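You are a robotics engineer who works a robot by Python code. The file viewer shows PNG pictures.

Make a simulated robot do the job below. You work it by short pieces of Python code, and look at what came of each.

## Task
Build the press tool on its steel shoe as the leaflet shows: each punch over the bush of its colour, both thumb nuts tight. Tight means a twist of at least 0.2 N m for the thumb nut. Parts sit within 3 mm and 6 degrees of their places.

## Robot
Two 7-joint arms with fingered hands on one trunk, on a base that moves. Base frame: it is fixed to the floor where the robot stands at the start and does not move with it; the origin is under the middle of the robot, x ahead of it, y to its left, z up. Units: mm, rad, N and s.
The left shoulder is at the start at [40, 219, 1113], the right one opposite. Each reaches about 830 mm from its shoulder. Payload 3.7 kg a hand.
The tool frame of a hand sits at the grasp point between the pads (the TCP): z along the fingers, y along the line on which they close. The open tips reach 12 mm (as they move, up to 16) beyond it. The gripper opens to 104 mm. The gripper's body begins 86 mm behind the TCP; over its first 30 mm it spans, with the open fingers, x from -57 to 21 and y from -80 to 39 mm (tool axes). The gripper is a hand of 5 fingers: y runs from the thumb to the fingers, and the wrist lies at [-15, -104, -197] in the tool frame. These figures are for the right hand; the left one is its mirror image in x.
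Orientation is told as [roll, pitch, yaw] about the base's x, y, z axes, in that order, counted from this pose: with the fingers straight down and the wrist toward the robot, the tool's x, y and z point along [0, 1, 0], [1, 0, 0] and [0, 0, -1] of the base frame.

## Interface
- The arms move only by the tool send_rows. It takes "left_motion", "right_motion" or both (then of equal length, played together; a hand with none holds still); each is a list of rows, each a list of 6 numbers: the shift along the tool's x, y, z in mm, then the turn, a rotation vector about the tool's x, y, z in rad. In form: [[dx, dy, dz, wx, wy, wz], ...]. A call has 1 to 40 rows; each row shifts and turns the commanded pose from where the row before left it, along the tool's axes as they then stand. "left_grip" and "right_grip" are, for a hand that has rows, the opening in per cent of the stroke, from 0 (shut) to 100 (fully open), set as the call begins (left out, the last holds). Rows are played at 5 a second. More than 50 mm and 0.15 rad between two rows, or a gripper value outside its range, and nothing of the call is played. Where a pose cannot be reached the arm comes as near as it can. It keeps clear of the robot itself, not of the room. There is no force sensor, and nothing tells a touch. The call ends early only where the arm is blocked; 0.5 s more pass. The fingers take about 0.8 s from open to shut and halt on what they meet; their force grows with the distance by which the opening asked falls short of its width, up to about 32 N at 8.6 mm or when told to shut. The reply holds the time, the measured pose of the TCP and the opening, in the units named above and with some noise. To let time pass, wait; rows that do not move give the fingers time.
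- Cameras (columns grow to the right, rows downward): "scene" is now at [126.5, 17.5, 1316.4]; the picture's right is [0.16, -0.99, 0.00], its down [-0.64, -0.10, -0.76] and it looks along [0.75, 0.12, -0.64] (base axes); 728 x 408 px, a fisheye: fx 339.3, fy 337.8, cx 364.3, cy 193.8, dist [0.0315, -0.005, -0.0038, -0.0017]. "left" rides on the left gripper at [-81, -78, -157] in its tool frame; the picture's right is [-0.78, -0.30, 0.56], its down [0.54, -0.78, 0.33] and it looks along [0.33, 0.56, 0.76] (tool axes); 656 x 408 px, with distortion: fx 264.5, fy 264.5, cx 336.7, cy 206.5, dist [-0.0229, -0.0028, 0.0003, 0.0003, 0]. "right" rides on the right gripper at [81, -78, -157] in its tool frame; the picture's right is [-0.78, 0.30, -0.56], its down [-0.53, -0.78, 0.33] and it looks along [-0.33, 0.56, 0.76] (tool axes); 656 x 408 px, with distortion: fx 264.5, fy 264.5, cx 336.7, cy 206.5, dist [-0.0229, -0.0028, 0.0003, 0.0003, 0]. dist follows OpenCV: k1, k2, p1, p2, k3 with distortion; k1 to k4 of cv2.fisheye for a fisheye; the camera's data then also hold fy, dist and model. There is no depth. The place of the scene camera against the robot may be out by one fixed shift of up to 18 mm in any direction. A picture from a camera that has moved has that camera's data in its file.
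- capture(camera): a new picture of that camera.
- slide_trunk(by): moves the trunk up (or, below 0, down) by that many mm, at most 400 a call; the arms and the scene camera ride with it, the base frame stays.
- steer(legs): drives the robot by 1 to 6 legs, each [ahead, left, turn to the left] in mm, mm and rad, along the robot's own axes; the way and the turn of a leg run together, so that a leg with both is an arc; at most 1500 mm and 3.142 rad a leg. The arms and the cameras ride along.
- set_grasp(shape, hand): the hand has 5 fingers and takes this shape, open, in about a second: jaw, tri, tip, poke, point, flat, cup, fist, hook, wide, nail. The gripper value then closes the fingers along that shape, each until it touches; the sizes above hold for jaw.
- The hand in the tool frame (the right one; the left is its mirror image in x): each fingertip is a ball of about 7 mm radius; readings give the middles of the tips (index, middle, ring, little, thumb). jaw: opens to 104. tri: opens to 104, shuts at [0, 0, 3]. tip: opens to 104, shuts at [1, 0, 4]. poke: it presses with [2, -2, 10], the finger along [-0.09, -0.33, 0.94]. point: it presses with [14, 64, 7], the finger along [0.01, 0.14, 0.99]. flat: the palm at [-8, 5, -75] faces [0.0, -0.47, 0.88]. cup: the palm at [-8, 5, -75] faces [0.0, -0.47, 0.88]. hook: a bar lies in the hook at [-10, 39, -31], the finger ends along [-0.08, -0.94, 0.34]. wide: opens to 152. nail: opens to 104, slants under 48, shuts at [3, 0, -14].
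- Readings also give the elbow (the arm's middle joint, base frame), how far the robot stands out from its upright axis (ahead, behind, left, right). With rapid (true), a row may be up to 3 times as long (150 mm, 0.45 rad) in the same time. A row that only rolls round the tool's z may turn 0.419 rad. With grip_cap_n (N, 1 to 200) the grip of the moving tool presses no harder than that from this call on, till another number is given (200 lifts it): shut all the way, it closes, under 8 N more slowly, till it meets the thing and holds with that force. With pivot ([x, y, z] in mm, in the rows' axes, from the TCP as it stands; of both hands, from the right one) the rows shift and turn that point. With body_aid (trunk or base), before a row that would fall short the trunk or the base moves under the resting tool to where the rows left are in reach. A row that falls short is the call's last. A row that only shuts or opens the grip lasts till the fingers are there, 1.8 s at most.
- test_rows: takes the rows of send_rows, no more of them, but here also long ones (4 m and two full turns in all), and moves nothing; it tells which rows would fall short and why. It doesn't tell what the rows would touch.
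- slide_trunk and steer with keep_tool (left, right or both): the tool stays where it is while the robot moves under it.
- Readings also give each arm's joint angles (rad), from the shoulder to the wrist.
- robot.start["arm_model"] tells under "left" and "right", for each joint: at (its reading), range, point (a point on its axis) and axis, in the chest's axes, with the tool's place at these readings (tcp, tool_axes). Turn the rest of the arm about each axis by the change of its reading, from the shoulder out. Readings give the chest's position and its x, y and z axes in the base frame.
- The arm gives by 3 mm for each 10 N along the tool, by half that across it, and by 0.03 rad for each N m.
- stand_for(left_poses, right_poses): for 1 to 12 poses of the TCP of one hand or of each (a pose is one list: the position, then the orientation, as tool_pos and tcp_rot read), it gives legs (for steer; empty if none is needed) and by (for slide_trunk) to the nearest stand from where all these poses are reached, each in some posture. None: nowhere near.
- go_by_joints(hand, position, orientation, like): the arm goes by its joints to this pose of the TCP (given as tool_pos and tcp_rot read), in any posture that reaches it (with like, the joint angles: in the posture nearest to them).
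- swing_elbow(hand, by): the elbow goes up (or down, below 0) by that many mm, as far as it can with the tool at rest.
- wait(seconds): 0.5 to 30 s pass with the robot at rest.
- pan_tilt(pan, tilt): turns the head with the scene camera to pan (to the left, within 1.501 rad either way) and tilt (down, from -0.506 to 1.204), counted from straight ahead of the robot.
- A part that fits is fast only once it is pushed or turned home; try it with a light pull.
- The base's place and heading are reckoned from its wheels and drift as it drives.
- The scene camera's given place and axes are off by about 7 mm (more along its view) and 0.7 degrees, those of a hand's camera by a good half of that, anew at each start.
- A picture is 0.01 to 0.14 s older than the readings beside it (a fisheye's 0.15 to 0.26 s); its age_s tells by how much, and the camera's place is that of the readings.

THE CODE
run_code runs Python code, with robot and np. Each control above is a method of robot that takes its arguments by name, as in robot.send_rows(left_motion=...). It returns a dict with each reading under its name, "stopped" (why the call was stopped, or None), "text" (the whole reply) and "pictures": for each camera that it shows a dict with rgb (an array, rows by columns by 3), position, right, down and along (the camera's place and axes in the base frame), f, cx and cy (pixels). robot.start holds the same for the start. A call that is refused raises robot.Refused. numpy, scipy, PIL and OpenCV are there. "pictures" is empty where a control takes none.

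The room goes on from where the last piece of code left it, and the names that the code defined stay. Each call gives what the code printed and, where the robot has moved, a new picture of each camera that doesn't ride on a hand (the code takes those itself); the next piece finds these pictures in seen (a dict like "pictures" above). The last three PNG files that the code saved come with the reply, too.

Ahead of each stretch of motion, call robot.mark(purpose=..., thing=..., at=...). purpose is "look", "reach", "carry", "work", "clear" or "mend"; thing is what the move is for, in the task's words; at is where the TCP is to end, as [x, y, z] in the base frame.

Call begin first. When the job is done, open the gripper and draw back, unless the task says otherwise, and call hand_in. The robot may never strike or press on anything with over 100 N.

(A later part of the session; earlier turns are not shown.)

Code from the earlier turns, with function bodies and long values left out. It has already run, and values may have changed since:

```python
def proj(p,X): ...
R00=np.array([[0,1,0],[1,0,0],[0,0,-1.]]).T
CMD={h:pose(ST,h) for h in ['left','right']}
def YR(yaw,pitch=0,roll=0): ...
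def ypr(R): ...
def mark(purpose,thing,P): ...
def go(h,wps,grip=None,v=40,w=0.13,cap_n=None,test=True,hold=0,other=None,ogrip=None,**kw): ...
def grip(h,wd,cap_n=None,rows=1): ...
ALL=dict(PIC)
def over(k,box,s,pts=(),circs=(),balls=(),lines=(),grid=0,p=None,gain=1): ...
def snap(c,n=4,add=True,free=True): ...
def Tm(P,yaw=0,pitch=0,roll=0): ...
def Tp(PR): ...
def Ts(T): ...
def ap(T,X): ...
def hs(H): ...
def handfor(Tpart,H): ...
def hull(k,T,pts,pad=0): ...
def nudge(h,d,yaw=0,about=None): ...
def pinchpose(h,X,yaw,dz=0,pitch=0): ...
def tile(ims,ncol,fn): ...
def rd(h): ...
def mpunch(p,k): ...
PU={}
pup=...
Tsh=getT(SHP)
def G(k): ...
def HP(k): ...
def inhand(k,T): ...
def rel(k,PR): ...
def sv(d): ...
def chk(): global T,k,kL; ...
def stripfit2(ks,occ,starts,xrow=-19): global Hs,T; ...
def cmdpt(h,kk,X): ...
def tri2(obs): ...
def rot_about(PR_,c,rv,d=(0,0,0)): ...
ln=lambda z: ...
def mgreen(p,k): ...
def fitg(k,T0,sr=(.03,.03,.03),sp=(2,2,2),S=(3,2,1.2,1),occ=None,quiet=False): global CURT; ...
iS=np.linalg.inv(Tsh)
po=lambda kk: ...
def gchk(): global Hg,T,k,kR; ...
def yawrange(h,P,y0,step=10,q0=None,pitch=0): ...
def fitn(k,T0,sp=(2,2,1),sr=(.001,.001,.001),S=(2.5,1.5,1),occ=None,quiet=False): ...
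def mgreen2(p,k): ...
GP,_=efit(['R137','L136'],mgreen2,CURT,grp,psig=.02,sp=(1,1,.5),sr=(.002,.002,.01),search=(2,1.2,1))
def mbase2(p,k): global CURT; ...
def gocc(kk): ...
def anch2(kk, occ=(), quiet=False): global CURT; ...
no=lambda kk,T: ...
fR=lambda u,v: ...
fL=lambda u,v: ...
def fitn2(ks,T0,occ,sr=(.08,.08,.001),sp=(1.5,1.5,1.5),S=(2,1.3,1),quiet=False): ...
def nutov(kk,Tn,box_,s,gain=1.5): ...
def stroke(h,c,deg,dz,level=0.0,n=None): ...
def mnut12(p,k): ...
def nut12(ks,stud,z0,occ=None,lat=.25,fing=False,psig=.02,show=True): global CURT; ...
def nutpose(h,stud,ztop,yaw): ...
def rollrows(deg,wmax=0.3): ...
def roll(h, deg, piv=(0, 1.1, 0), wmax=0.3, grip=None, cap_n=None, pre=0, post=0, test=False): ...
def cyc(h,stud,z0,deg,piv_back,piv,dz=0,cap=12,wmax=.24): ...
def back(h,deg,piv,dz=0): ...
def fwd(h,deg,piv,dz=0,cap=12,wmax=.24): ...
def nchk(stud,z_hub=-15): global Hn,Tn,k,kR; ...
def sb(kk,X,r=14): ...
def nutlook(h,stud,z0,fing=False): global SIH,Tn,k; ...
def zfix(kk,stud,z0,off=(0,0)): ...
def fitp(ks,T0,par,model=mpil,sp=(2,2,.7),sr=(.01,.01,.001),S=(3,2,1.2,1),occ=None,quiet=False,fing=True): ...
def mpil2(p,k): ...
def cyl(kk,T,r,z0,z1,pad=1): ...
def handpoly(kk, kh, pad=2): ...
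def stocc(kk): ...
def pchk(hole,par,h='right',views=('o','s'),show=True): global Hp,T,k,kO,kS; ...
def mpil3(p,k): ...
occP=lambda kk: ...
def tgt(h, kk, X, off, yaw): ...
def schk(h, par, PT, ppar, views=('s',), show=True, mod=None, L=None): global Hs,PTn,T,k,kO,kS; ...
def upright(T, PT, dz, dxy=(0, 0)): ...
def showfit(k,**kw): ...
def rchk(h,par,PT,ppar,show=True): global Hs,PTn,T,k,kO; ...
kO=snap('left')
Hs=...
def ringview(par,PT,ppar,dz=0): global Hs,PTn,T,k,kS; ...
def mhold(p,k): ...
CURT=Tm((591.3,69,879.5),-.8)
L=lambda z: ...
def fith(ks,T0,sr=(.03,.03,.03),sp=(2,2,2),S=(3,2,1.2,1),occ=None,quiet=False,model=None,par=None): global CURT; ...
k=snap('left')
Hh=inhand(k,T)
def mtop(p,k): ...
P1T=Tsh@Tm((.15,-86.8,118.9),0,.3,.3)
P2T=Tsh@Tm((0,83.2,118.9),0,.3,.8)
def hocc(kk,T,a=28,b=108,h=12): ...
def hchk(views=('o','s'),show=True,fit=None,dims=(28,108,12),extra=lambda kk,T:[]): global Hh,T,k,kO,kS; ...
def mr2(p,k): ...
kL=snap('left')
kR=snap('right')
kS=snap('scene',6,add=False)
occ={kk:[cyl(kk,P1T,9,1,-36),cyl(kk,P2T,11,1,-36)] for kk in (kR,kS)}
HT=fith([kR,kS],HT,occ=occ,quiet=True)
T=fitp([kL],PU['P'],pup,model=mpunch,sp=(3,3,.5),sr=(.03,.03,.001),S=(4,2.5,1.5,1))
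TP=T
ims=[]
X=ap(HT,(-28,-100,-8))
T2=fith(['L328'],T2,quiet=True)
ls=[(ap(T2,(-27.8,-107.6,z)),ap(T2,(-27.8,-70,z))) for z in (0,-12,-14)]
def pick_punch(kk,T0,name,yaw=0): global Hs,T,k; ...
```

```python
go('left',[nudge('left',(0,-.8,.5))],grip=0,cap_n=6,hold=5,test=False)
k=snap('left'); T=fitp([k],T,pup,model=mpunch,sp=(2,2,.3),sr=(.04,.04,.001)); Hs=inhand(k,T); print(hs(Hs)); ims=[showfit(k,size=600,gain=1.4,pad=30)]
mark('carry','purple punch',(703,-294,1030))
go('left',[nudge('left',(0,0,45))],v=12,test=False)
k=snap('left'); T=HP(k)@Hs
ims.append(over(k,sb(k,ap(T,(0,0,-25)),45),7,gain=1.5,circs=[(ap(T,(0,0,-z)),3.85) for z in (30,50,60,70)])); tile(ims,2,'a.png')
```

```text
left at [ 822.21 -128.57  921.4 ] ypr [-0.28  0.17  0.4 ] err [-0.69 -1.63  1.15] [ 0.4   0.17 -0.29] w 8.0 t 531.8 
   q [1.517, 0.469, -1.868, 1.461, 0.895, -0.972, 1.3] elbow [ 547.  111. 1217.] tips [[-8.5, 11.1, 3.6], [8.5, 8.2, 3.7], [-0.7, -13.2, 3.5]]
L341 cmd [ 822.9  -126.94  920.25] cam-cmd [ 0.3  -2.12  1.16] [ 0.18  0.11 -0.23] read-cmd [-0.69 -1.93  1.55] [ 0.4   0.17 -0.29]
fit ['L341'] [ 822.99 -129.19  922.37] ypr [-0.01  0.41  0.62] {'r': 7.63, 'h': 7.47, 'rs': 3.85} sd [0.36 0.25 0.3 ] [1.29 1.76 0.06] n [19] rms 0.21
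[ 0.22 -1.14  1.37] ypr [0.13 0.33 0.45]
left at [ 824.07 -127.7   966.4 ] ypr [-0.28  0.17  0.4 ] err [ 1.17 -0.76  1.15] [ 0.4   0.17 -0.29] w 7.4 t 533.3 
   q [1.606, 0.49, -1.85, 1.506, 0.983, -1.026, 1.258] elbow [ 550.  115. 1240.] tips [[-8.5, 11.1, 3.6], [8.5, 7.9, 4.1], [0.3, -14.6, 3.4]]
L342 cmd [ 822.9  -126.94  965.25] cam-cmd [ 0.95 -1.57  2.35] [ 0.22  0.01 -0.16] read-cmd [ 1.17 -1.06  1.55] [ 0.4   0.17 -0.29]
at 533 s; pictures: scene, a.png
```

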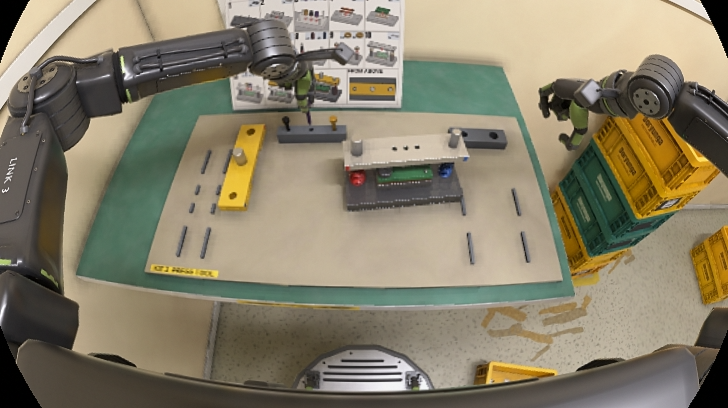

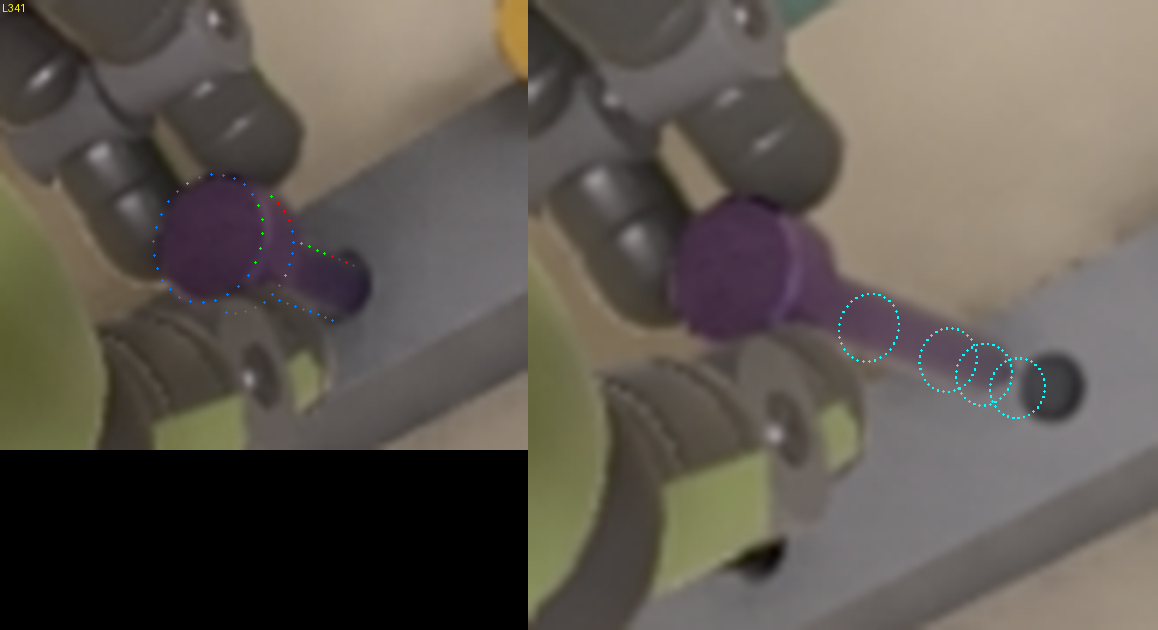

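```python
PL=63.
def mpun2(p,k): return [('c',(0,0,-.5),p['r']),('y',(0,0),p['rs'],-PL+3,-20,24),('c',(0,0,-PL+.7),p['rs'],'near')]
def fingocc(kk,kh,r=(6.3,6.3,8.3)):
    Th=HP(kh); t=ALL[kh]['tips']; out=[]
    ball=np.array([(x,y,z) for x in (-1,0,1) for y in (-1,0,1) for z in (-1,0,1) if (x,y,z)!=(0,0,0)],float); ball/=np.linalg.norm(ball,axis=1)[:,None]
    if kk==kh: return [hull(kk,Th,np.r_[t[4]+[-.7,0,0]+8.6*ball,t[4]+[0,-16,-20]+12*ball],0)]
    return handpoly(kk,kh,pad=1)
def uchk(y,views=('o','s'),show=True):
    global k,kO,kS,T,Hs
    pocc=lambda kk,T:[cyl(kk,T,9,1,-9),cyl(kk,T,5,-8,-PL-1),cyl(kk,P1T,10,1,-36),cyl(kk,P2T,12,1,-36)]+[cyl(kk,*s) for s in HEADS]
    def anH(kk,occ):
        global CURT
        Tn=fith([kk],HT,sp=(3,3,1.5),sr=(.005,.005,.008),S=(6,4,2,1.2,1),occ={kk:occ},quiet=True)
        ALL[kk]['corr']=HT@np.linalg.inv(Tn)@ALL[kk].get('corr',np.eye(4)); return Tn
    k=snap('left'); T=HP(k)@Hs; anH(k,pocc(k,T)); T=HP(k)@Hs; ks=[k]; occ={k:fingocc(k,k)}
    for v,c in (('o','right'),('s','scene')):
        if v in views:
            kk=snap(c,6 if c=='scene' else 4,add=False); anH(kk,pocc(kk,T)+handpoly(kk,k)); ks.append(kk); occ[kk]=fingocc(kk,k)
            if v=='o': kO=kk
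            else: kS=kk
    zt=ap(np.linalg.inv(HT)@T,(0,0,-PL))[2]
    def mod(p,k_):
        m=mpun2(p,k_)
        if zt<1: m=[m[0],('y',(0,0),p['rs'],min(-12,-PL-zt+3),-11,20)]
        return m
    T=fitp(ks,T,pup,model=mod,sp=(1,1,.5),sr=(.04,.04,.001),S=(4,2.5,1.5,1),occ=occ,quiet=True,fing=False); Hs=inhand(k,T)
    Tr=np.linalg.inv(HT@Tm((0,y,0)))@T
    print('head',Tr[:3,3].round(2),'tip',ap(Tr,(0,0,-PL)).round(2),'in hand',hs(Hs))
    if show: tile([showfit(kk,size=560,gain=1.3,pad=16,extra=[(ap(HT,(0,y,0)),4.5)]) for kk in ks],3,'a.png')
HEADS=[]
T=fitp([k],HP(k)@Hs,pup,model=mpun2,sp=(1,1,.3),sr=(.04,.04,.001),occ={k:fingocc(k,k)},fing=False); Hs=inhand(k,T); print(hs(Hs))
def punch_goal(y,dz,yaw=5):
    # hand pose that stands the punch upright with its tip dz over hole y
    R=YR(yaw); Th=Tp(((0,0,0),R)); Tn=upright(Th@Hs,HT@Tm((0,y,0)),PL+dz); return handfor(Tn,Hs)
Pa,Ra=punch_goal(20,9); Pa=Pa+[1,2,-2.5]; print(Pa,ypr(Ra))
P0,R0=CMD['left']
go('left',[((812,-150,1015),R0),((765,-250,1052),YR(3)),(Pa,Ra)],v=35)
uchk(20)
```

```text
fit ['L342'] [ 823.97 -128.49  967.67] ypr [ 0.   -1.04  0.89] {'r': 7.63, 'h': 7.47, 'rs': 3.85} sd [0.23 0.18 0.29] [0.19 0.26 0.06] n [72] rms 0.23
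[ 0.48 -0.83  1.37] ypr [ 0.13 -1.09  0.71]
[ 703.35 -291.72 1035.87] [ 5.    1.21 -0.42]
left at [ 700.11 -294.08 1037.7 ] ypr [ 4.93  1.32 -0.4 ] err [-3.24 -2.36  1.83] [ 0.01  0.11 -0.07] w 6.3 t 535.5 
   q [1.747, 0.129, -1.754, 1.71, 1.094, -1.454, 1.737] elbow [ 571.    5. 1289.] tips [[-8.6, 10.6, 3.7], [8.5, 7.9, 4.1], [0.3, -14.6, 3.4]]
L343 cmd [ 703.35 -291.72 1035.87] cam-cmd [-2.64 -3.01  2.99] [-0.16  0.07 -0.1 ] read-cmd [-3.24 -2.66  2.23] [ 0.01  0.11 -0.07]
R344 cmd [ 700. -565. 1025.] cam-cmd [-1.85 -2.81  2.18] [-0.18  0.07 -0.22] read-cmd [-2.47 -1.48  1.8 ] [-0.09  0.16 -0.2 ]
picture S345
head [-0.73  0.73 69.87] tip [-2.8   0.24  6.91] in hand [-0.02 -1.06  0.96] ypr [0.15 0.93 0.41]
at 535 s; pictures: scene, a.png
```

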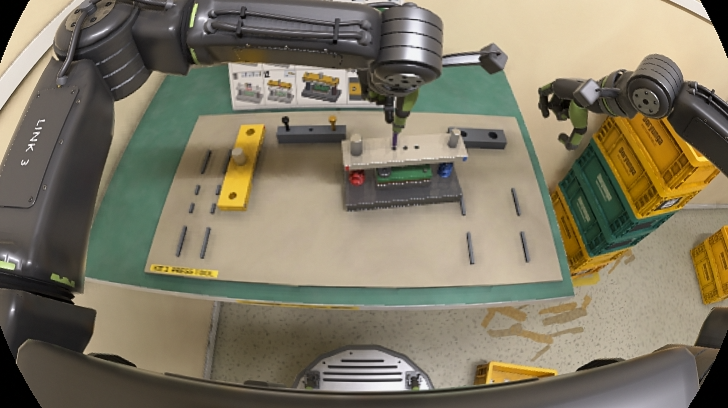

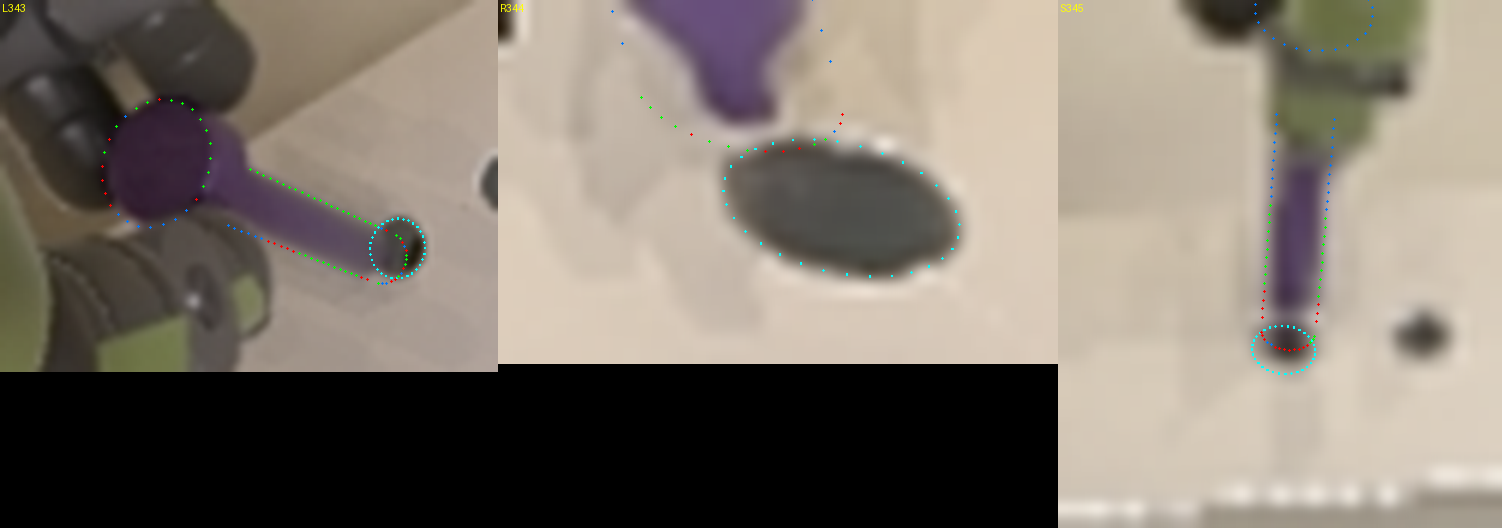

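```python
X=ap(T,(0,0,-50))
cs=[(ap(T,(0,0,-z)),r) for z,r in ((50,3.85),(63,1.5))]+[(ap(HT,(0,20,0)),4.5,(255,0,255))]
u=proj(G(kO),X)[0]; print(u)
tile([over(kO,(0,0,60,45),13,gain=1.2,circs=cs),over(k,sb(k,X,22),14,gain=1.5,circs=cs)],2,'a.png')
```

```text
[ 11.92 -10.23]
at 535 s; pictures: a.png
```

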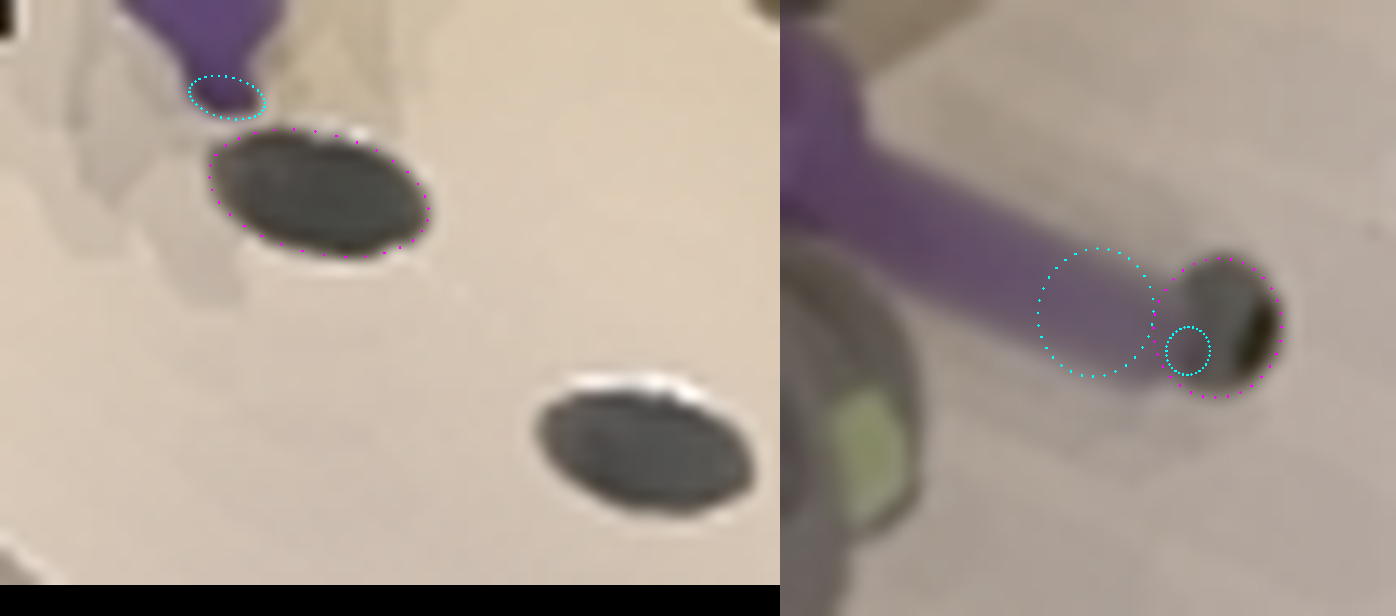

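```python
def mpun2(p,k): return [('c',(0,0,-.5),p['r']),('y',(0,0),p['rs'],-53,-20,24),('c',(0,0,-PL+.2),1.35,'near')]
def punch_to(y,dz): return rel(k,handfor(upright(T,HT@Tm((0,y,0)),PL+dz),Hs))
A=punch_to(20,2); B=punch_to(20,-20); print(A[0],ypr(A[1]))
mark('carry','purple punch',punch_to(20,-52)[0])
go('left',[A],v=4,w=.02,test=False); go('left',[B],v=6,test=False)
uchk(20)
```

```text
[ 704.16 -292.32 1030.99] [ 4.99 -0.66  0.07]
left at [ 701.49 -293.88 1033.4 ] ypr [ 4.7 -0.4 -0. ] err [-2.67 -1.56  2.41] [-0.09  0.25 -0.29] w 6.4 t 536.3 
   q [1.744, 0.119, -1.773, 1.719, 1.061, -1.457, 1.759] elbow [ 571.    1. 1289.] tips [[-8.5, 10.0, 3.7], [8.5, 7.9, 4.1], [0.3, -14.6, 3.4]]
left at [ 703.65 -293.35 1011.1 ] ypr [ 4.7 -0.4 -0. ] err [-0.39 -1.21  2.1 ] [-0.09  0.25 -0.29] w 6.3 t 537.8 
   q [1.703, 0.113, -1.799, 1.712, 1.016, -1.44, 1.778] elbow [ 574.   -2. 1272.] tips [[-8.5, 10.0, 3.7], [8.5, 7.9, 4.1], [0.3, -14.6, 3.4]]
L346 cmd [ 704.04 -292.14 1009.  ] cam-cmd [-0.64 -2.57  3.79] [-0.13  0.18 -0.1 ] read-cmd [-0.39 -1.51  2.5 ] [-0.09  0.25 -0.29]
R347 cmd [ 700. -565. 1025.] cam-cmd [-1.93 -3.05  2.09] [-0.17  0.06 -0.22] read-cmd [-2.58 -1.75  1.8 ] [-0.09  0.16 -0.2 ]
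picture S348
head [ 1.35  0.64 43.94] tip [  0.27  -0.66 -19.04] in hand [-0.25 -0.29  0.81] ypr [ 0.14  1.82 -0.86]
at 538 s; pictures: scene, a.png
```

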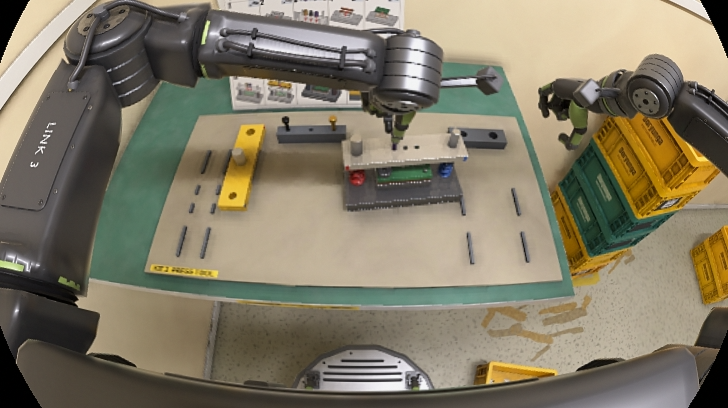

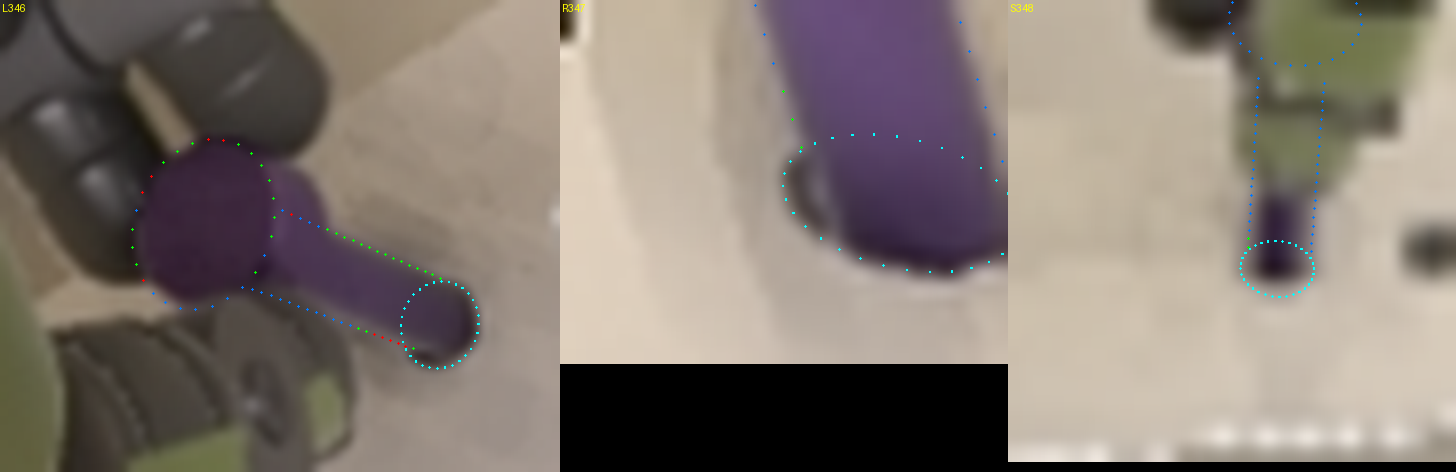

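```python
go('left',[nudge('left',sv((-.9,-.4,-10))),nudge('left',sv((-1.1,-.5,-31.2)))],v=8,test=False)
k=snap('left'); kO=snap('right'); T=HP(k)@Hs
tile([over(k,sb(k,T[:3,3],35),8,gain=1.5),over(kO,(0,0,90,70),8,gain=1.2)],2,'a.png')
```

```text
left at [ 701.8  -294.44  981.2 ] ypr [ 4.81 -0.8  -0.06] err [-1.19 -1.69  3.4 ] [-0.12 -0.15 -0.17] w 5.9 t 539.1 
   q [1.644, 0.101, -1.84, 1.702, 0.944, -1.419, 1.813] elbow [ 575.   -2. 1254.] tips [[-8.5, 10.0, 3.7], [8.5, 7.9, 4.1], [0.3, -14.6, 3.4]]
L349 cmd [ 702.99 -292.75  977.8 ] cam-cmd [-0.67 -2.81  2.9 ] [-0.14 -0.15 -0.08] read-cmd [-1.19 -1.99  3.8 ] [-0.12 -0.15 -0.17]
R350 cmd [ 700. -565. 1025.] cam-cmd [-2.08 -2.97  2.2 ] [-0.17  0.05 -0.22] read-cmd [-2.71 -1.81  1.9 ] [-0.09  0.16 -0.2 ]
at 539 s; pictures: scene, a.png
```

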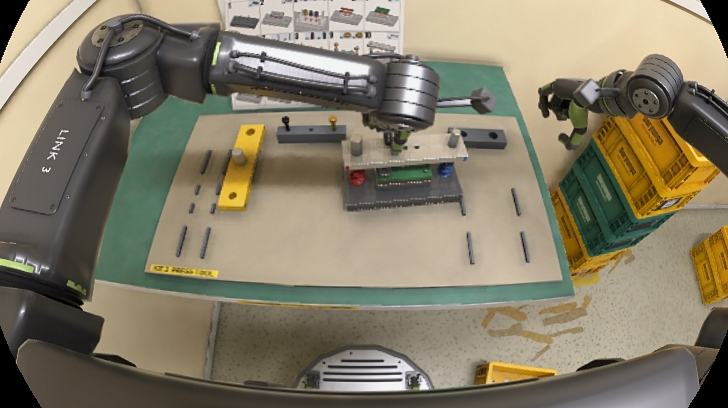

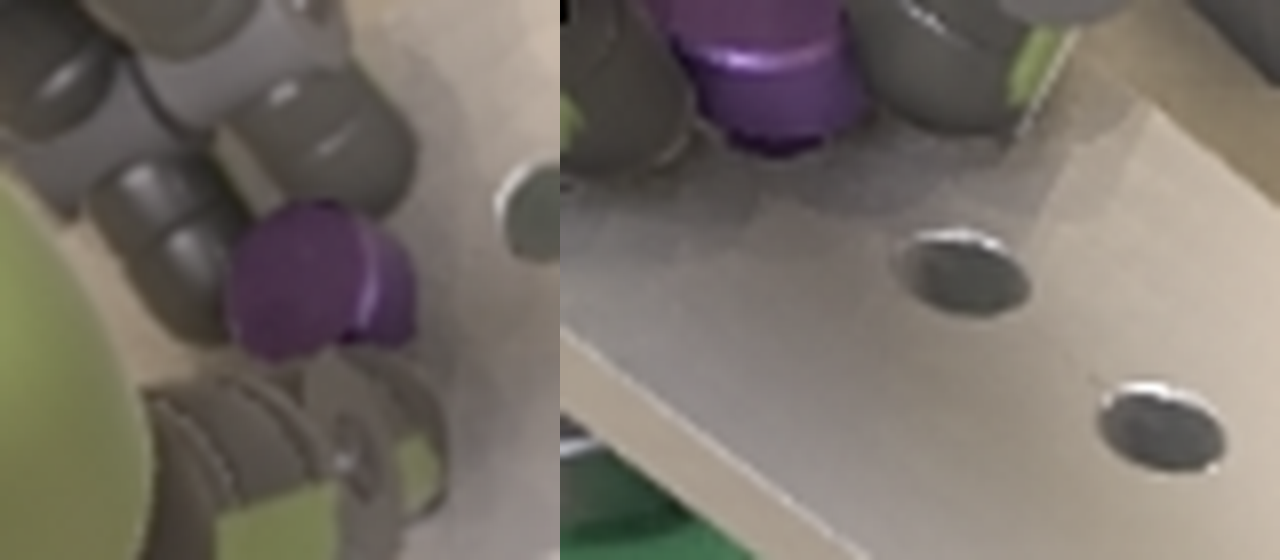

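```python
def leave_to(name,key,nm2):
    global kL,kR,TP
    P0,R0=CMD['left']
    mark('clear',name,P0+[0,0,30])
    grip('left',28,rows=1)
    Pl,Rl=pinchpose('left',PU[key][:3,3]+[-1.5,1,26],0)
    mark('reach',nm2,Pl)
    go('left',[(P0+[0,0,22],R0),((745,-275,1026),YR(3)),((805,Pl[1]-35,1005),YR(1)),(Pl,Rl)],v=35)
    kL=snap('left'); kR=snap('right')
    TP=fitp([kL],PU[key],pup,model=mpunch,sp=(3,3,.5),sr=(.03,.03,.001),S=(4,2.5,1.5,1)); print(hs(inhand(kL,TP)))
    a=showfit(kL,size=500,gain=1.5)
    ALL[kR]['corr']=ALL['R347']['corr']
    tile([a,over(kR,(0,0,100,75),8,gain=1.1,circs=[(ap(HT,(0,y,z)),7.8) for y in (20,0,-20) for z in (0,7.6)])],2,'a.png')
leave_to('purple punch','K','black punch')
```

```text
left at [ 703.07 -293.44  979.6 ] ypr [ 4.81 -0.52  0.06] err [ 0.08 -0.69  1.8 ] [-0.03  0.14 -0.17] w 28.9 t 540.6 
   q [1.642, 0.101, -1.84, 1.702, 0.944, -1.419, 1.815] elbow [ 575.   -2. 1253.] tips [[-8.3, 19.5, 3.0], [8.6, 19.2, 3.4], [-0.3, -21.1, 2.6]]
left at [823.52 -77.   950.3 ] ypr [-0.34  0.23  0.23] err [-0.47 -0.11  1.76] [ 0.23  0.23 -0.34] w 27.2 t 543.5 
   q [1.588, 0.606, -1.881, 1.527, 0.97, -0.942, 1.203] elbow [ 531.  150. 1235.] tips [[-8.6, 20.4, 3.6], [8.5, 20.7, 4.1], [0.0, -22.3, 2.9]]
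L351 cmd [823.99 -76.89 948.54] cam-cmd [ 0.16 -2.31  1.24] [ 0.12  0.13 -0.39] read-cmd [-0.47 -0.41  2.16] [ 0.23  0.23 -0.34]
R352 cmd [ 700. -565. 1025.] cam-cmd [-2.09 -2.98  2.2 ] [-0.16  0.05 -0.23] read-cmd [-2.8  -1.77  1.9 ] [-0.09  0.16 -0.2 ]
fit ['L351'] [825.39 -79.39 922.63] ypr [-0.   -0.56  0.43] {'r': 7.63, 'h': 7.47, 'rs': 3.85} sd [0.24 0.22 0.47] [0.97 1.02 0.06] n [57] rms 0.22
[  1.56  -1.84 -26.86] ypr [ 0.2  -0.66  0.33]
at 543 s; pictures: scene, a.png
```

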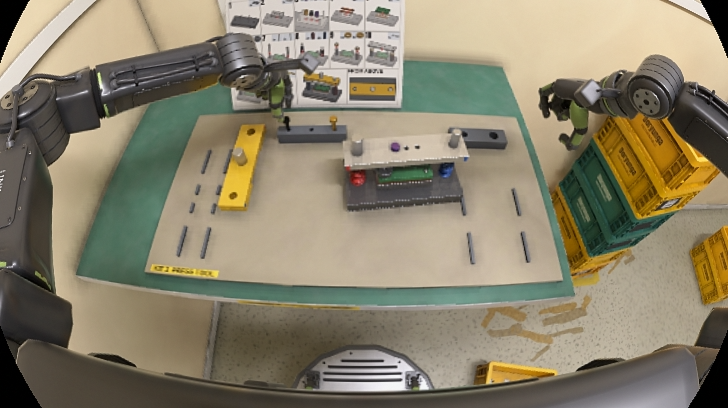

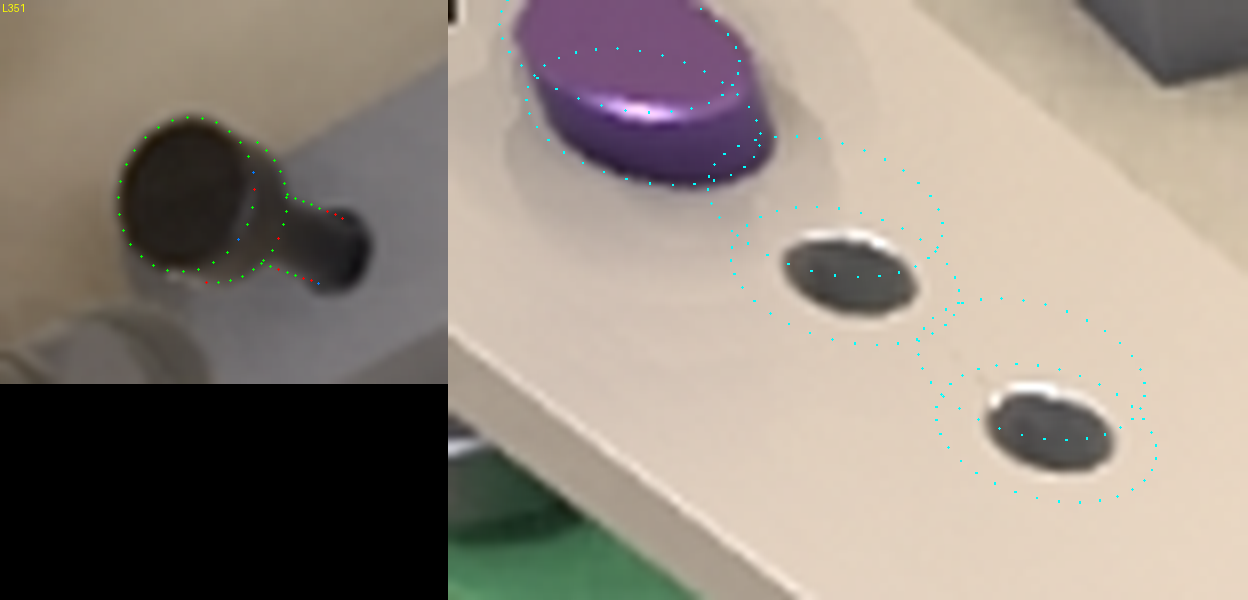

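```python
HEADS.append((HT@Tm((0,20,8)),9,1,-8))
def take_punch(name,y):
    global k,T,Hs
    Pg,Rg=tgt('left',kL,TP[:3,3],(1.0,-.7,.4),0)
    mark('reach',name,Pg)
    go('left',[(Pg+[0,0,12],Rg),(Pg,Rg)],v=11)
    k=snap('left'); T=fitp([k],TP,pup,model=mpunch,sp=(2,2,.4),sr=(.02,.02,.001)); Hs=inhand(k,T); print(hs(Hs)); ims=[showfit(k,size=500,gain=1.5,pad=30)]
    e=(Tp(((0,0,0),R00))@Hs)[:3,3]-[1.0,-.7,.8]
    assert np.abs(e).max()<2.6,e
    go('left',[nudge('left',e*(np.abs(e)>.5)*.8)],grip=0,cap_n=6,hold=5,test=False)
    mark('carry',name,ap(HT,(0,y,12)))
    go('left',[nudge('left',(0,0,45))],v=12,test=False)
    Hs=Tp(((0,0,0),R00.T))@Tm((.4,-.9,1.))
    k=snap('left'); T=fitp([k],HP(k)@Hs,pup,model=mpun2,sp=(1.5,1.5,.2),sr=(.04,.04,.001),S=(4,2.5,1.5,1),occ={k:fingocc(k,k)},fing=False); Hs=inhand(k,T); print(hs(Hs))
    ims.append(showfit(k,size=600,gain=1.6,pad=25)); tile(ims,2,'a.png')
take_punch('black punch',0)
```

```text
left at [823.81 -77.88 922.5 ] ypr [-0.34  0.23  0.23] err [-0.68  0.11  1.22] [ 0.23  0.23 -0.34] w 27.2 t 544.4 
   q [1.531, 0.586, -1.885, 1.494, 0.918, -0.911, 1.227] elbow [ 531.  143. 1222.] tips [[-8.6, 20.4, 3.6], [8.5, 20.7, 4.1], [0.0, -22.3, 2.9]]
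L353 cmd [824.49 -77.99 921.28] cam-cmd [ 0.8  -3.    1.41] [ 0.1   0.18 -0.3 ] read-cmd [-0.68 -0.19  1.62] [ 0.23  0.23 -0.34]
fit ['L353'] [824.89 -79.12 922.81] ypr [-0.01 -0.17  1.43] {'r': 7.64, 'h': 7.47, 'rs': 3.85} sd [0.22 0.21 0.38] [0.7  0.74 0.06] n [56] rms 0.23
[ 0.4  -0.33  0.69] ypr [ 0.17 -0.28  1.34]
left at [823.2  -79.14 923.2 ] ypr [-0.34  0.23  0.23] err [-0.81 -1.15  1.92] [ 0.23  0.23 -0.34] w 7.6 t 546.7 
   q [1.531, 0.585, -1.885, 1.492, 0.918, -0.913, 1.229] elbow [ 531.  141. 1219.] tips [[-9.2, 10.1, 3.8], [8.8, 9.7, 4.5], [-0.6, -13.4, 3.2]]
left at [824.   -79.03 968.2 ] ypr [-0.23  0.23  0.23] err [-0.01 -1.04  1.92] [ 0.23  0.23 -0.23] w 7.6 t 548.1 
   q [1.628, 0.607, -1.873, 1.541, 1.012, -0.972, 1.182] elbow [ 529.  150. 1243.] tips [[-9.2, 10.1, 3.8], [8.8, 9.7, 4.5], [-0.6, -13.4, 3.2]]
L354 cmd [824.01 -77.99 966.28] cam-cmd [ 0.53 -2.46  3.69] [ 0.23  0.19 -0.32] read-cmd [-0.01 -1.34  2.32] [ 0.23  0.23 -0.23]
fit ['L354'] [824.02 -79.73 968.9 ] ypr [-0.16  1.99 -0.56] {'r': 7.63, 'h': 7.47, 'rs': 3.84} sd [0.19 0.16 0.2 ] [0.23 0.22 0.06] n [66] rms 0.23
[-0.12 -0.72  1.01] ypr [-0.02  1.87 -0.68]
at 548 s; pictures: scene, a.png
```

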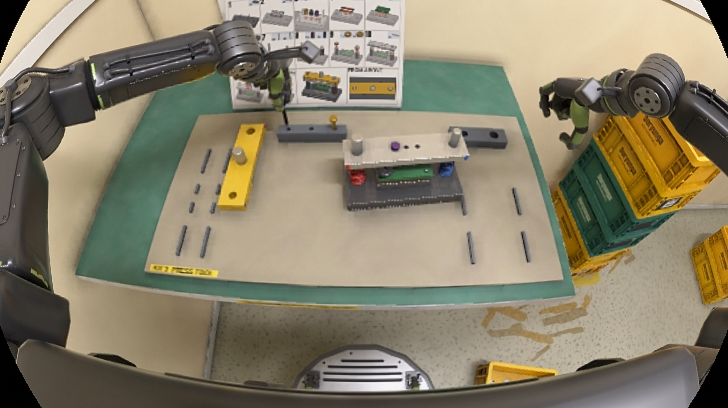

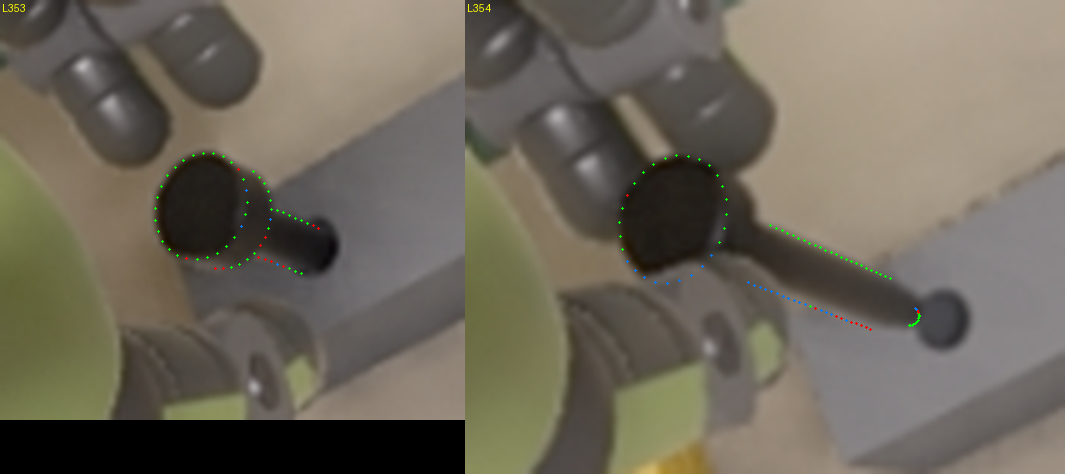

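```python
Pa,Ra=punch_goal(0,8); Pa=Pa+[1.8,2.2,-2.6]; print(Pa,ypr(Ra))
P0,R0=CMD['left']
go('left',[((815,-110,1015),R0),((775,-250,1054),YR(3)),(Pa+[18,2,8],Ra),(Pa,Ra)],v=35)
uchk(0)
```

```text
[ 706.84 -311.44 1035.04] [ 4.97 -1.75  0.98]
left at [ 704.2  -310.94 1036.8 ] ypr [ 4.64 -1.55  1.32] err [-2.64  0.51  1.76] [ 0.32  0.23 -0.32] w 7.6 t 550.6 
   q [1.765, 0.044, -1.789, 1.651, 1.077, -1.461, 1.758] elbow [ 572.  -22. 1295.] tips [[-9.2, 10.1, 3.8], [8.8, 9.7, 4.5], [-0.6, -13.4, 3.2]]
L355 cmd [ 706.84 -311.44 1035.04] cam-cmd [-0.69 -1.38  2.75] [ 0.13  0.13 -0.17] read-cmd [-2.64  0.21  2.16] [ 0.32  0.23 -0.32]
R356 cmd [ 700. -565. 1025.] cam-cmd [-1.92 -1.59  2.39] [-0.18  0.   -0.22] read-cmd [-1.34 -2.15  1.5 ] [-0.26  0.12 -0.08]
picture S357
head [ 3.19  3.19 67.34] tip [2.87 1.87 4.36] in hand [ 1.07  0.67 -0.44] ypr [-0.03  2.32 -1.98]
at 551 s; pictures: scene, a.png
```

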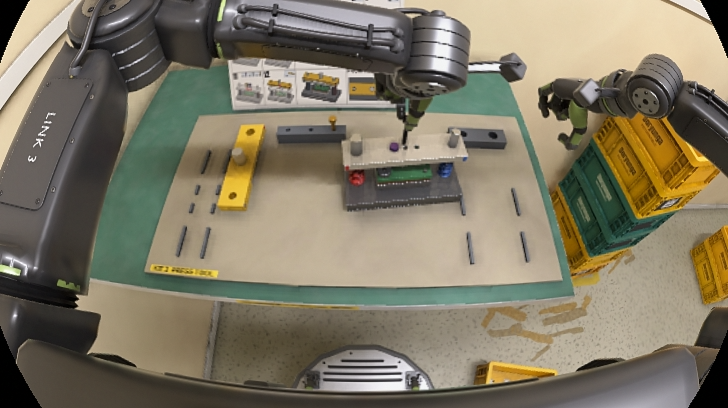

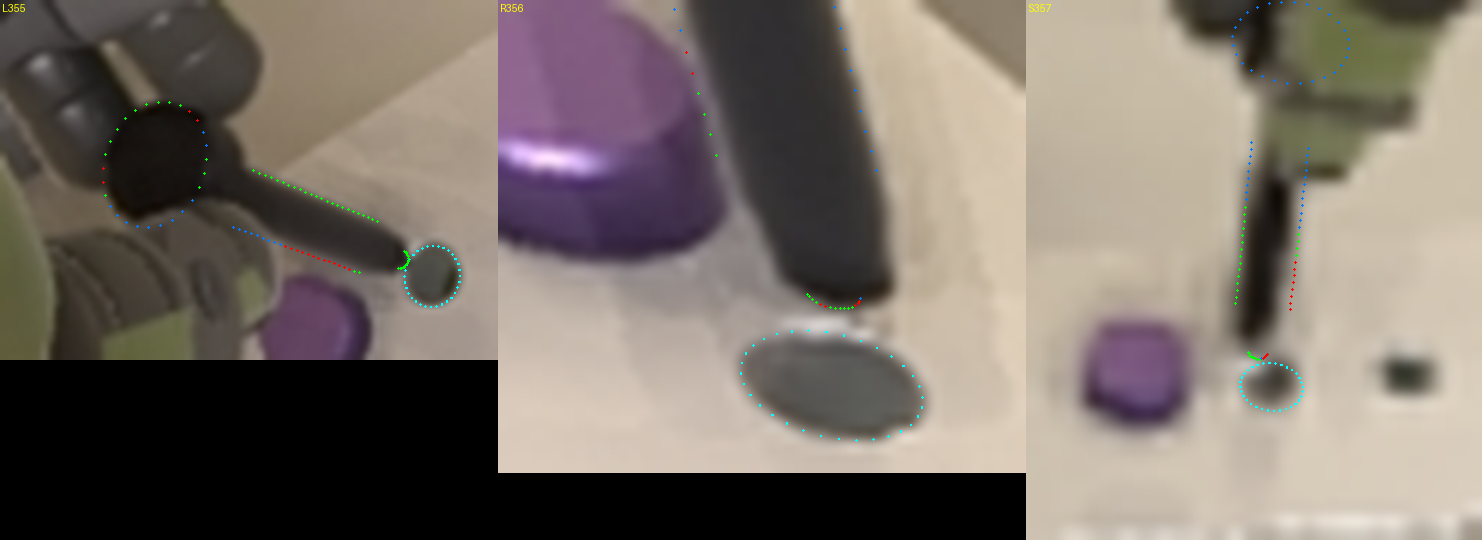

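```python
RT=2.7
def mpun2(p,k): return [('c',(0,0,-.5),p['r']),('y',(0,0),p['rs'],-53,-20,24),('c',(0,0,-PL+.2),RT,'near')]
pup['rs']=3.6
Hs=Tp(((0,0,0),R00.T))@Tm((.2,-.4,.6),0,2,-1)
uchk(0,views=('o',))
```

```text
L358 cmd [ 706.84 -311.44 1035.04] cam-cmd [-0.69 -1.38  2.75] [ 0.13  0.13 -0.17] read-cmd [-2.64  0.21  2.16] [ 0.32  0.23 -0.32]
R359 cmd [ 700. -565. 1025.] cam-cmd [-1.92 -1.59  2.39] [-0.18  0.   -0.22] read-cmd [-1.34 -2.15  1.5 ] [-0.26  0.12 -0.08]
head [ 2.75  2.33 67.52] tip [4.09 2.73 4.54] in hand [ 0.63 -0.21 -0.22] ypr [ 0.02  0.83 -0.36]
at 551 s; pictures: a.png
```

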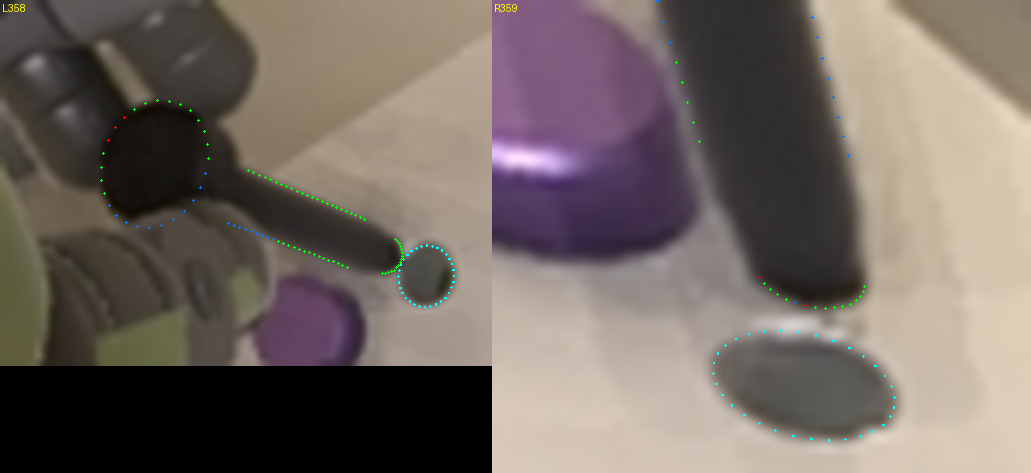

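```python
uchk(0,show=False)
A=punch_to(0,1.5); print(A[0]-CMD['left'][0],ypr(A[1]))
mark('carry','black punch',punch_to(0,-52)[0])
go('left',[A],v=3,w=.02,test=False)
uchk(0)
```

```text
L360 cmd [ 706.84 -311.44 1035.04] cam-cmd [-0.69 -1.38  2.75] [ 0.13  0.13 -0.17] read-cmd [-2.64  0.21  2.16] [ 0.32  0.23 -0.32]
R361 cmd [ 700. -565. 1025.] cam-cmd [-1.92 -1.59  2.39] [-0.18  0.   -0.22] read-cmd [-1.34 -2.15  1.5 ] [-0.26  0.12 -0.08]
picture S362
head [ 2.78  2.38 67.48] tip [4.16 2.77 4.5 ] in hand [ 0.67 -0.16 -0.28] ypr [ 0.02  0.81 -0.38]
[-2.51 -2.66 -2.96] [ 4.99 -0.5   0.59]
left at [ 703.87 -315.23 1033.9 ] ypr [ 4.64 -0.4   0.63] err [-0.46 -1.12  1.82] [ 0.03  0.1  -0.35] w 7.6 t 551.3 
   q [1.756, 0.044, -1.782, 1.644, 1.086, -1.454, 1.754] elbow [ 573.  -22. 1292.] tips [[-9.2, 10.1, 3.8], [8.8, 9.7, 4.5], [-0.6, -13.4, 3.2]]
L363 cmd [ 704.33 -314.1  1032.08] cam-cmd [-1.07 -2.58  2.6 ] [-0.06  0.05 -0.24] read-cmd [-0.46 -1.42  2.22] [ 0.03  0.1  -0.35]
R364 cmd [ 700. -565. 1025.] cam-cmd [-2.37 -1.52  1.68] [-0.05  0.05 -0.21] read-cmd [-1.17 -2.    1.7 ] [-0.05  0.22 -0.14]
picture S365
head [ 1.34  0.09 64.35] tip [ 0.95 -0.18  1.35] in hand [ 1.33  0.35 -0.94] ypr [ 0.01  1.21 -0.5 ]
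at 551 s; pictures: scene, a.png
```

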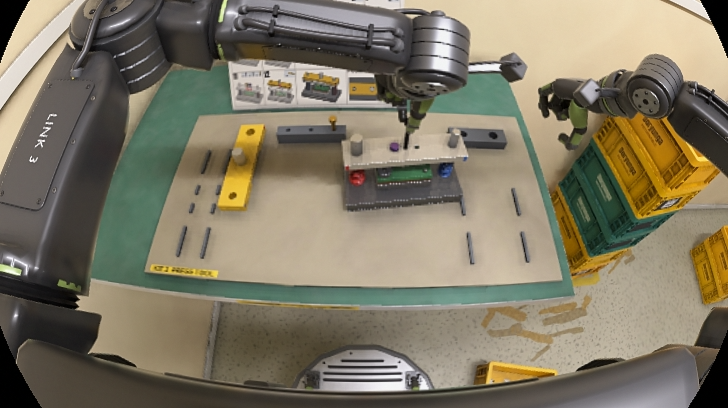

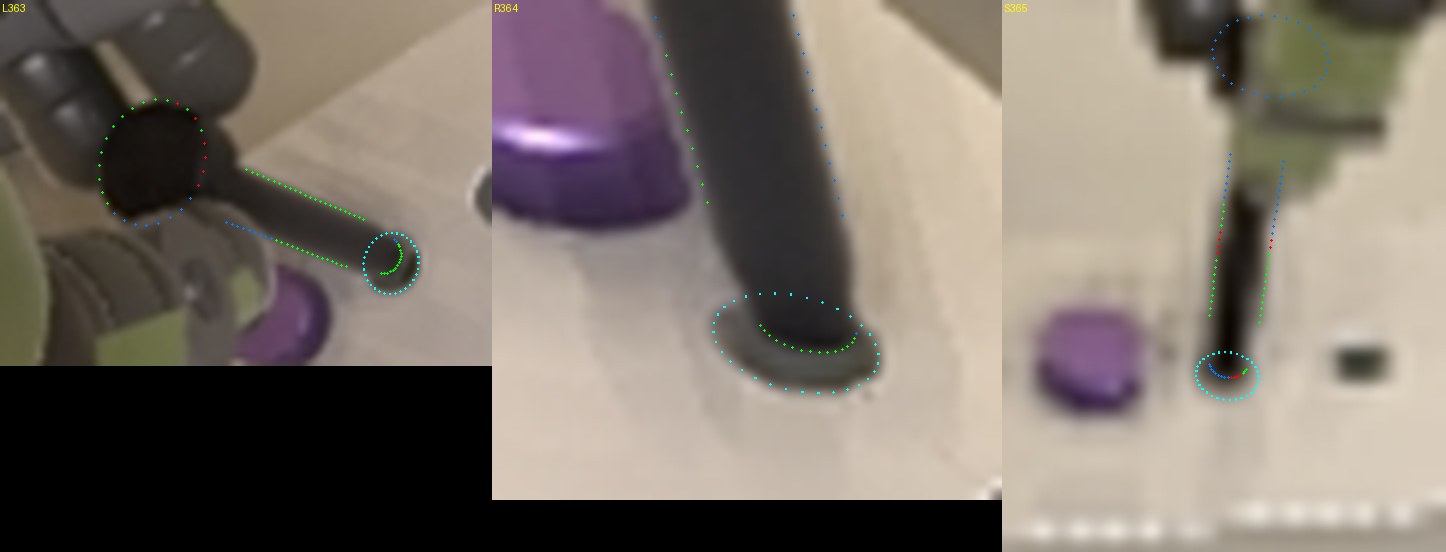

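```python
go('left',[nudge('left',sv((-.8,.2,-2))),nudge('left',sv((-1.0,.2,-22)))],v=5,test=False)
uchk(0)
```

```text
left at [ 700.22 -316.24 1012.3 ] ypr [ 4.64 -0.46  0.63] err [-3.09 -2.23  2.22] [ 0.03  0.04 -0.35] w 7.6 t 552.8 
   q [1.717, 0.035, -1.808, 1.646, 1.044, -1.44, 1.78] elbow [ 575.  -24. 1278.] tips [[-9.2, 10.1, 3.8], [8.8, 9.7, 4.5], [-0.6, -13.4, 3.2]]
L366 cmd [ 703.31 -314.01 1010.08] cam-cmd [-1.72 -3.45  3.28] [ 0.05 -0.04 -0.26] read-cmd [-3.09 -2.53  2.62] [ 0.03  0.04 -0.35]
R367 cmd [ 700. -565. 1025.] cam-cmd [-2.4  -1.61  1.68] [-0.05  0.04 -0.21] read-cmd [-1.17 -2.    1.7 ] [-0.05  0.22 -0.14]
picture S368
head [-0.72 -1.07 43.5 ] tip [ -0.04  -0.33 -19.49] in hand [ 1.1   0.1  -0.96] ypr [0.02 0.39 0.17]
at 553 s; pictures: scene, a.png
```

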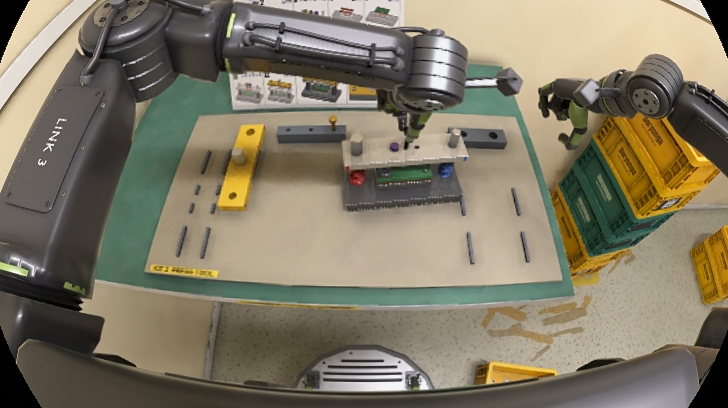

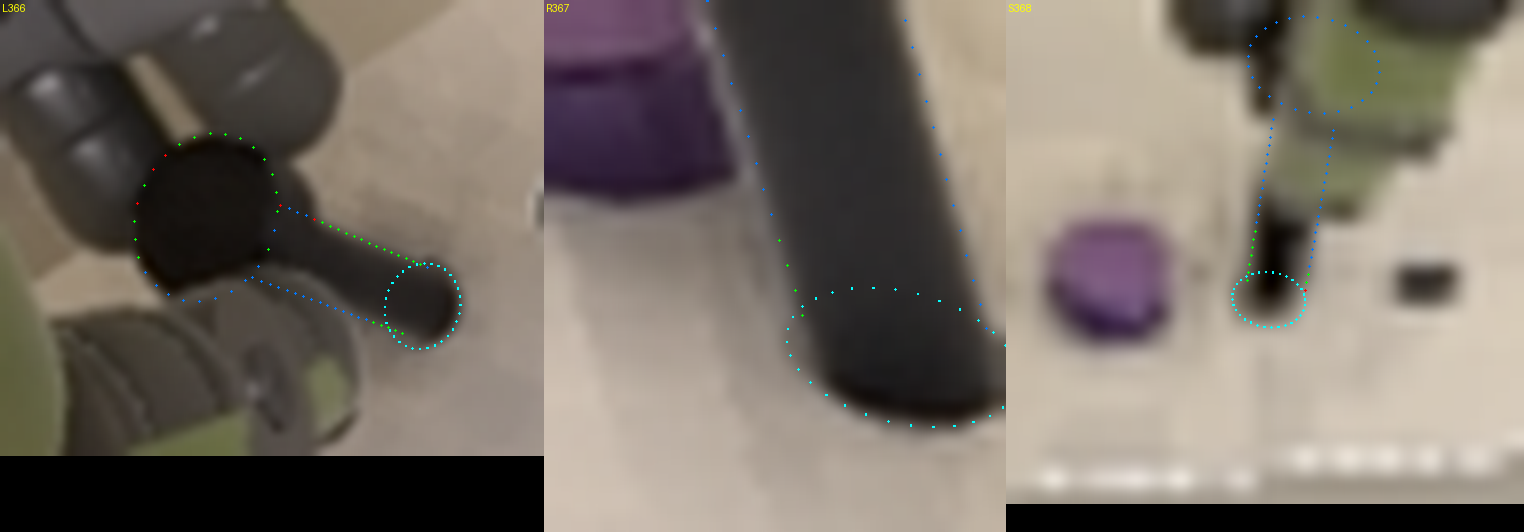

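```python
go('left',[nudge('left',sv((.5,.6,-10))),nudge('left',sv((.4,.6,-32.3)))],v=8,test=False)
k=snap('left'); kO=snap('right'); T=HP(k)@Hs
tile([over(k,sb(k,T[:3,3],35),8,gain=1.5),over(kO,(0,0,90,70),8,gain=1.2)],2,'b.png')
err=(rd('left')-CMD['left'][0])[2]
if err<4.5: leave_to('black punch','G','gold punch')
```

```text
left at [ 701.88 -316.15  980.3 ] ypr [ 4.64 -0.4   0.63] err [-1.77 -2.78  2.52] [ 0.03  0.1  -0.35] w 7.4 t 554.4 
   q [1.67, 0.023, -1.862, 1.628, 0.995, -1.398, 1.815] elbow [ 574.  -27. 1260.] tips [[-9.2, 10.1, 3.8], [8.8, 9.7, 4.5], [1.0, -13.3, 3.2]]
L369 cmd [ 703.65 -313.37  977.78] cam-cmd [-0.86 -3.61  2.25] [-0.08 -0.01 -0.19] read-cmd [-1.77 -3.08  2.92] [ 0.03  0.1  -0.35]
R370 cmd [ 700. -565. 1025.] cam-cmd [-2.66 -1.6   1.82] [-0.05  0.02 -0.21] read-cmd [-1.39 -2.02  1.9 ] [-0.05  0.22 -0.14]
left at [ 701.91 -316.06  980.2 ] ypr [ 4.64 -0.46  0.63] err [-1.74 -2.69  2.42] [ 0.03  0.04 -0.35] w 30.6 t 555.7 
   q [1.67, 0.023, -1.862, 1.628, 0.993, -1.398, 1.817] elbow [ 574.  -28. 1260.] tips [[-8.2, 20.7, 3.5], [8.1, 21.0, 3.9], [0.1, -23.9, 2.4]]
left at [ 822.71 -176.44  952.9 ] ypr [-0.28  0.29  0.23] err [-0.35  0.24  5.11] [ 0.23  0.29 -0.29] w 29.2 t 557.9 
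   q [1.593, 0.347, -1.888, 1.424, 0.983, -1.026, 1.337] elbow [ 561.   77. 1236.] tips [[-8.2, 20.7, 3.5], [8.1, 21.0, 3.9], [-0.5, -21.9, 3.5]]
L371 cmd [ 823.06 -176.68  947.79] cam-cmd [-0.24 -0.14  4.55] [ 0.19  0.31 -0.26] read-cmd [-0.35 -0.06  5.51] [ 0.23  0.29 -0.29]
R372 cmd [ 700. -565. 1025.] cam-cmd [-2.63 -1.71  1.69] [-0.04  0.03 -0.2 ] read-cmd [-1.43 -2.11  1.7 ] [-0.05  0.22 -0.14]
fit ['L371'] [ 822.6  -177.88  921.91] ypr [-0.    0.35 -1.51] {'r': 7.63, 'h': 7.47, 'rs': 3.6} sd [0.24 0.23 0.48] [0.96 1.06 0.06] n [60] rms 0.29
[ -0.21  -1.21 -28.66] ypr [ 0.15  0.19 -1.62]
at 558 s; pictures: scene, b.png, a.png
```

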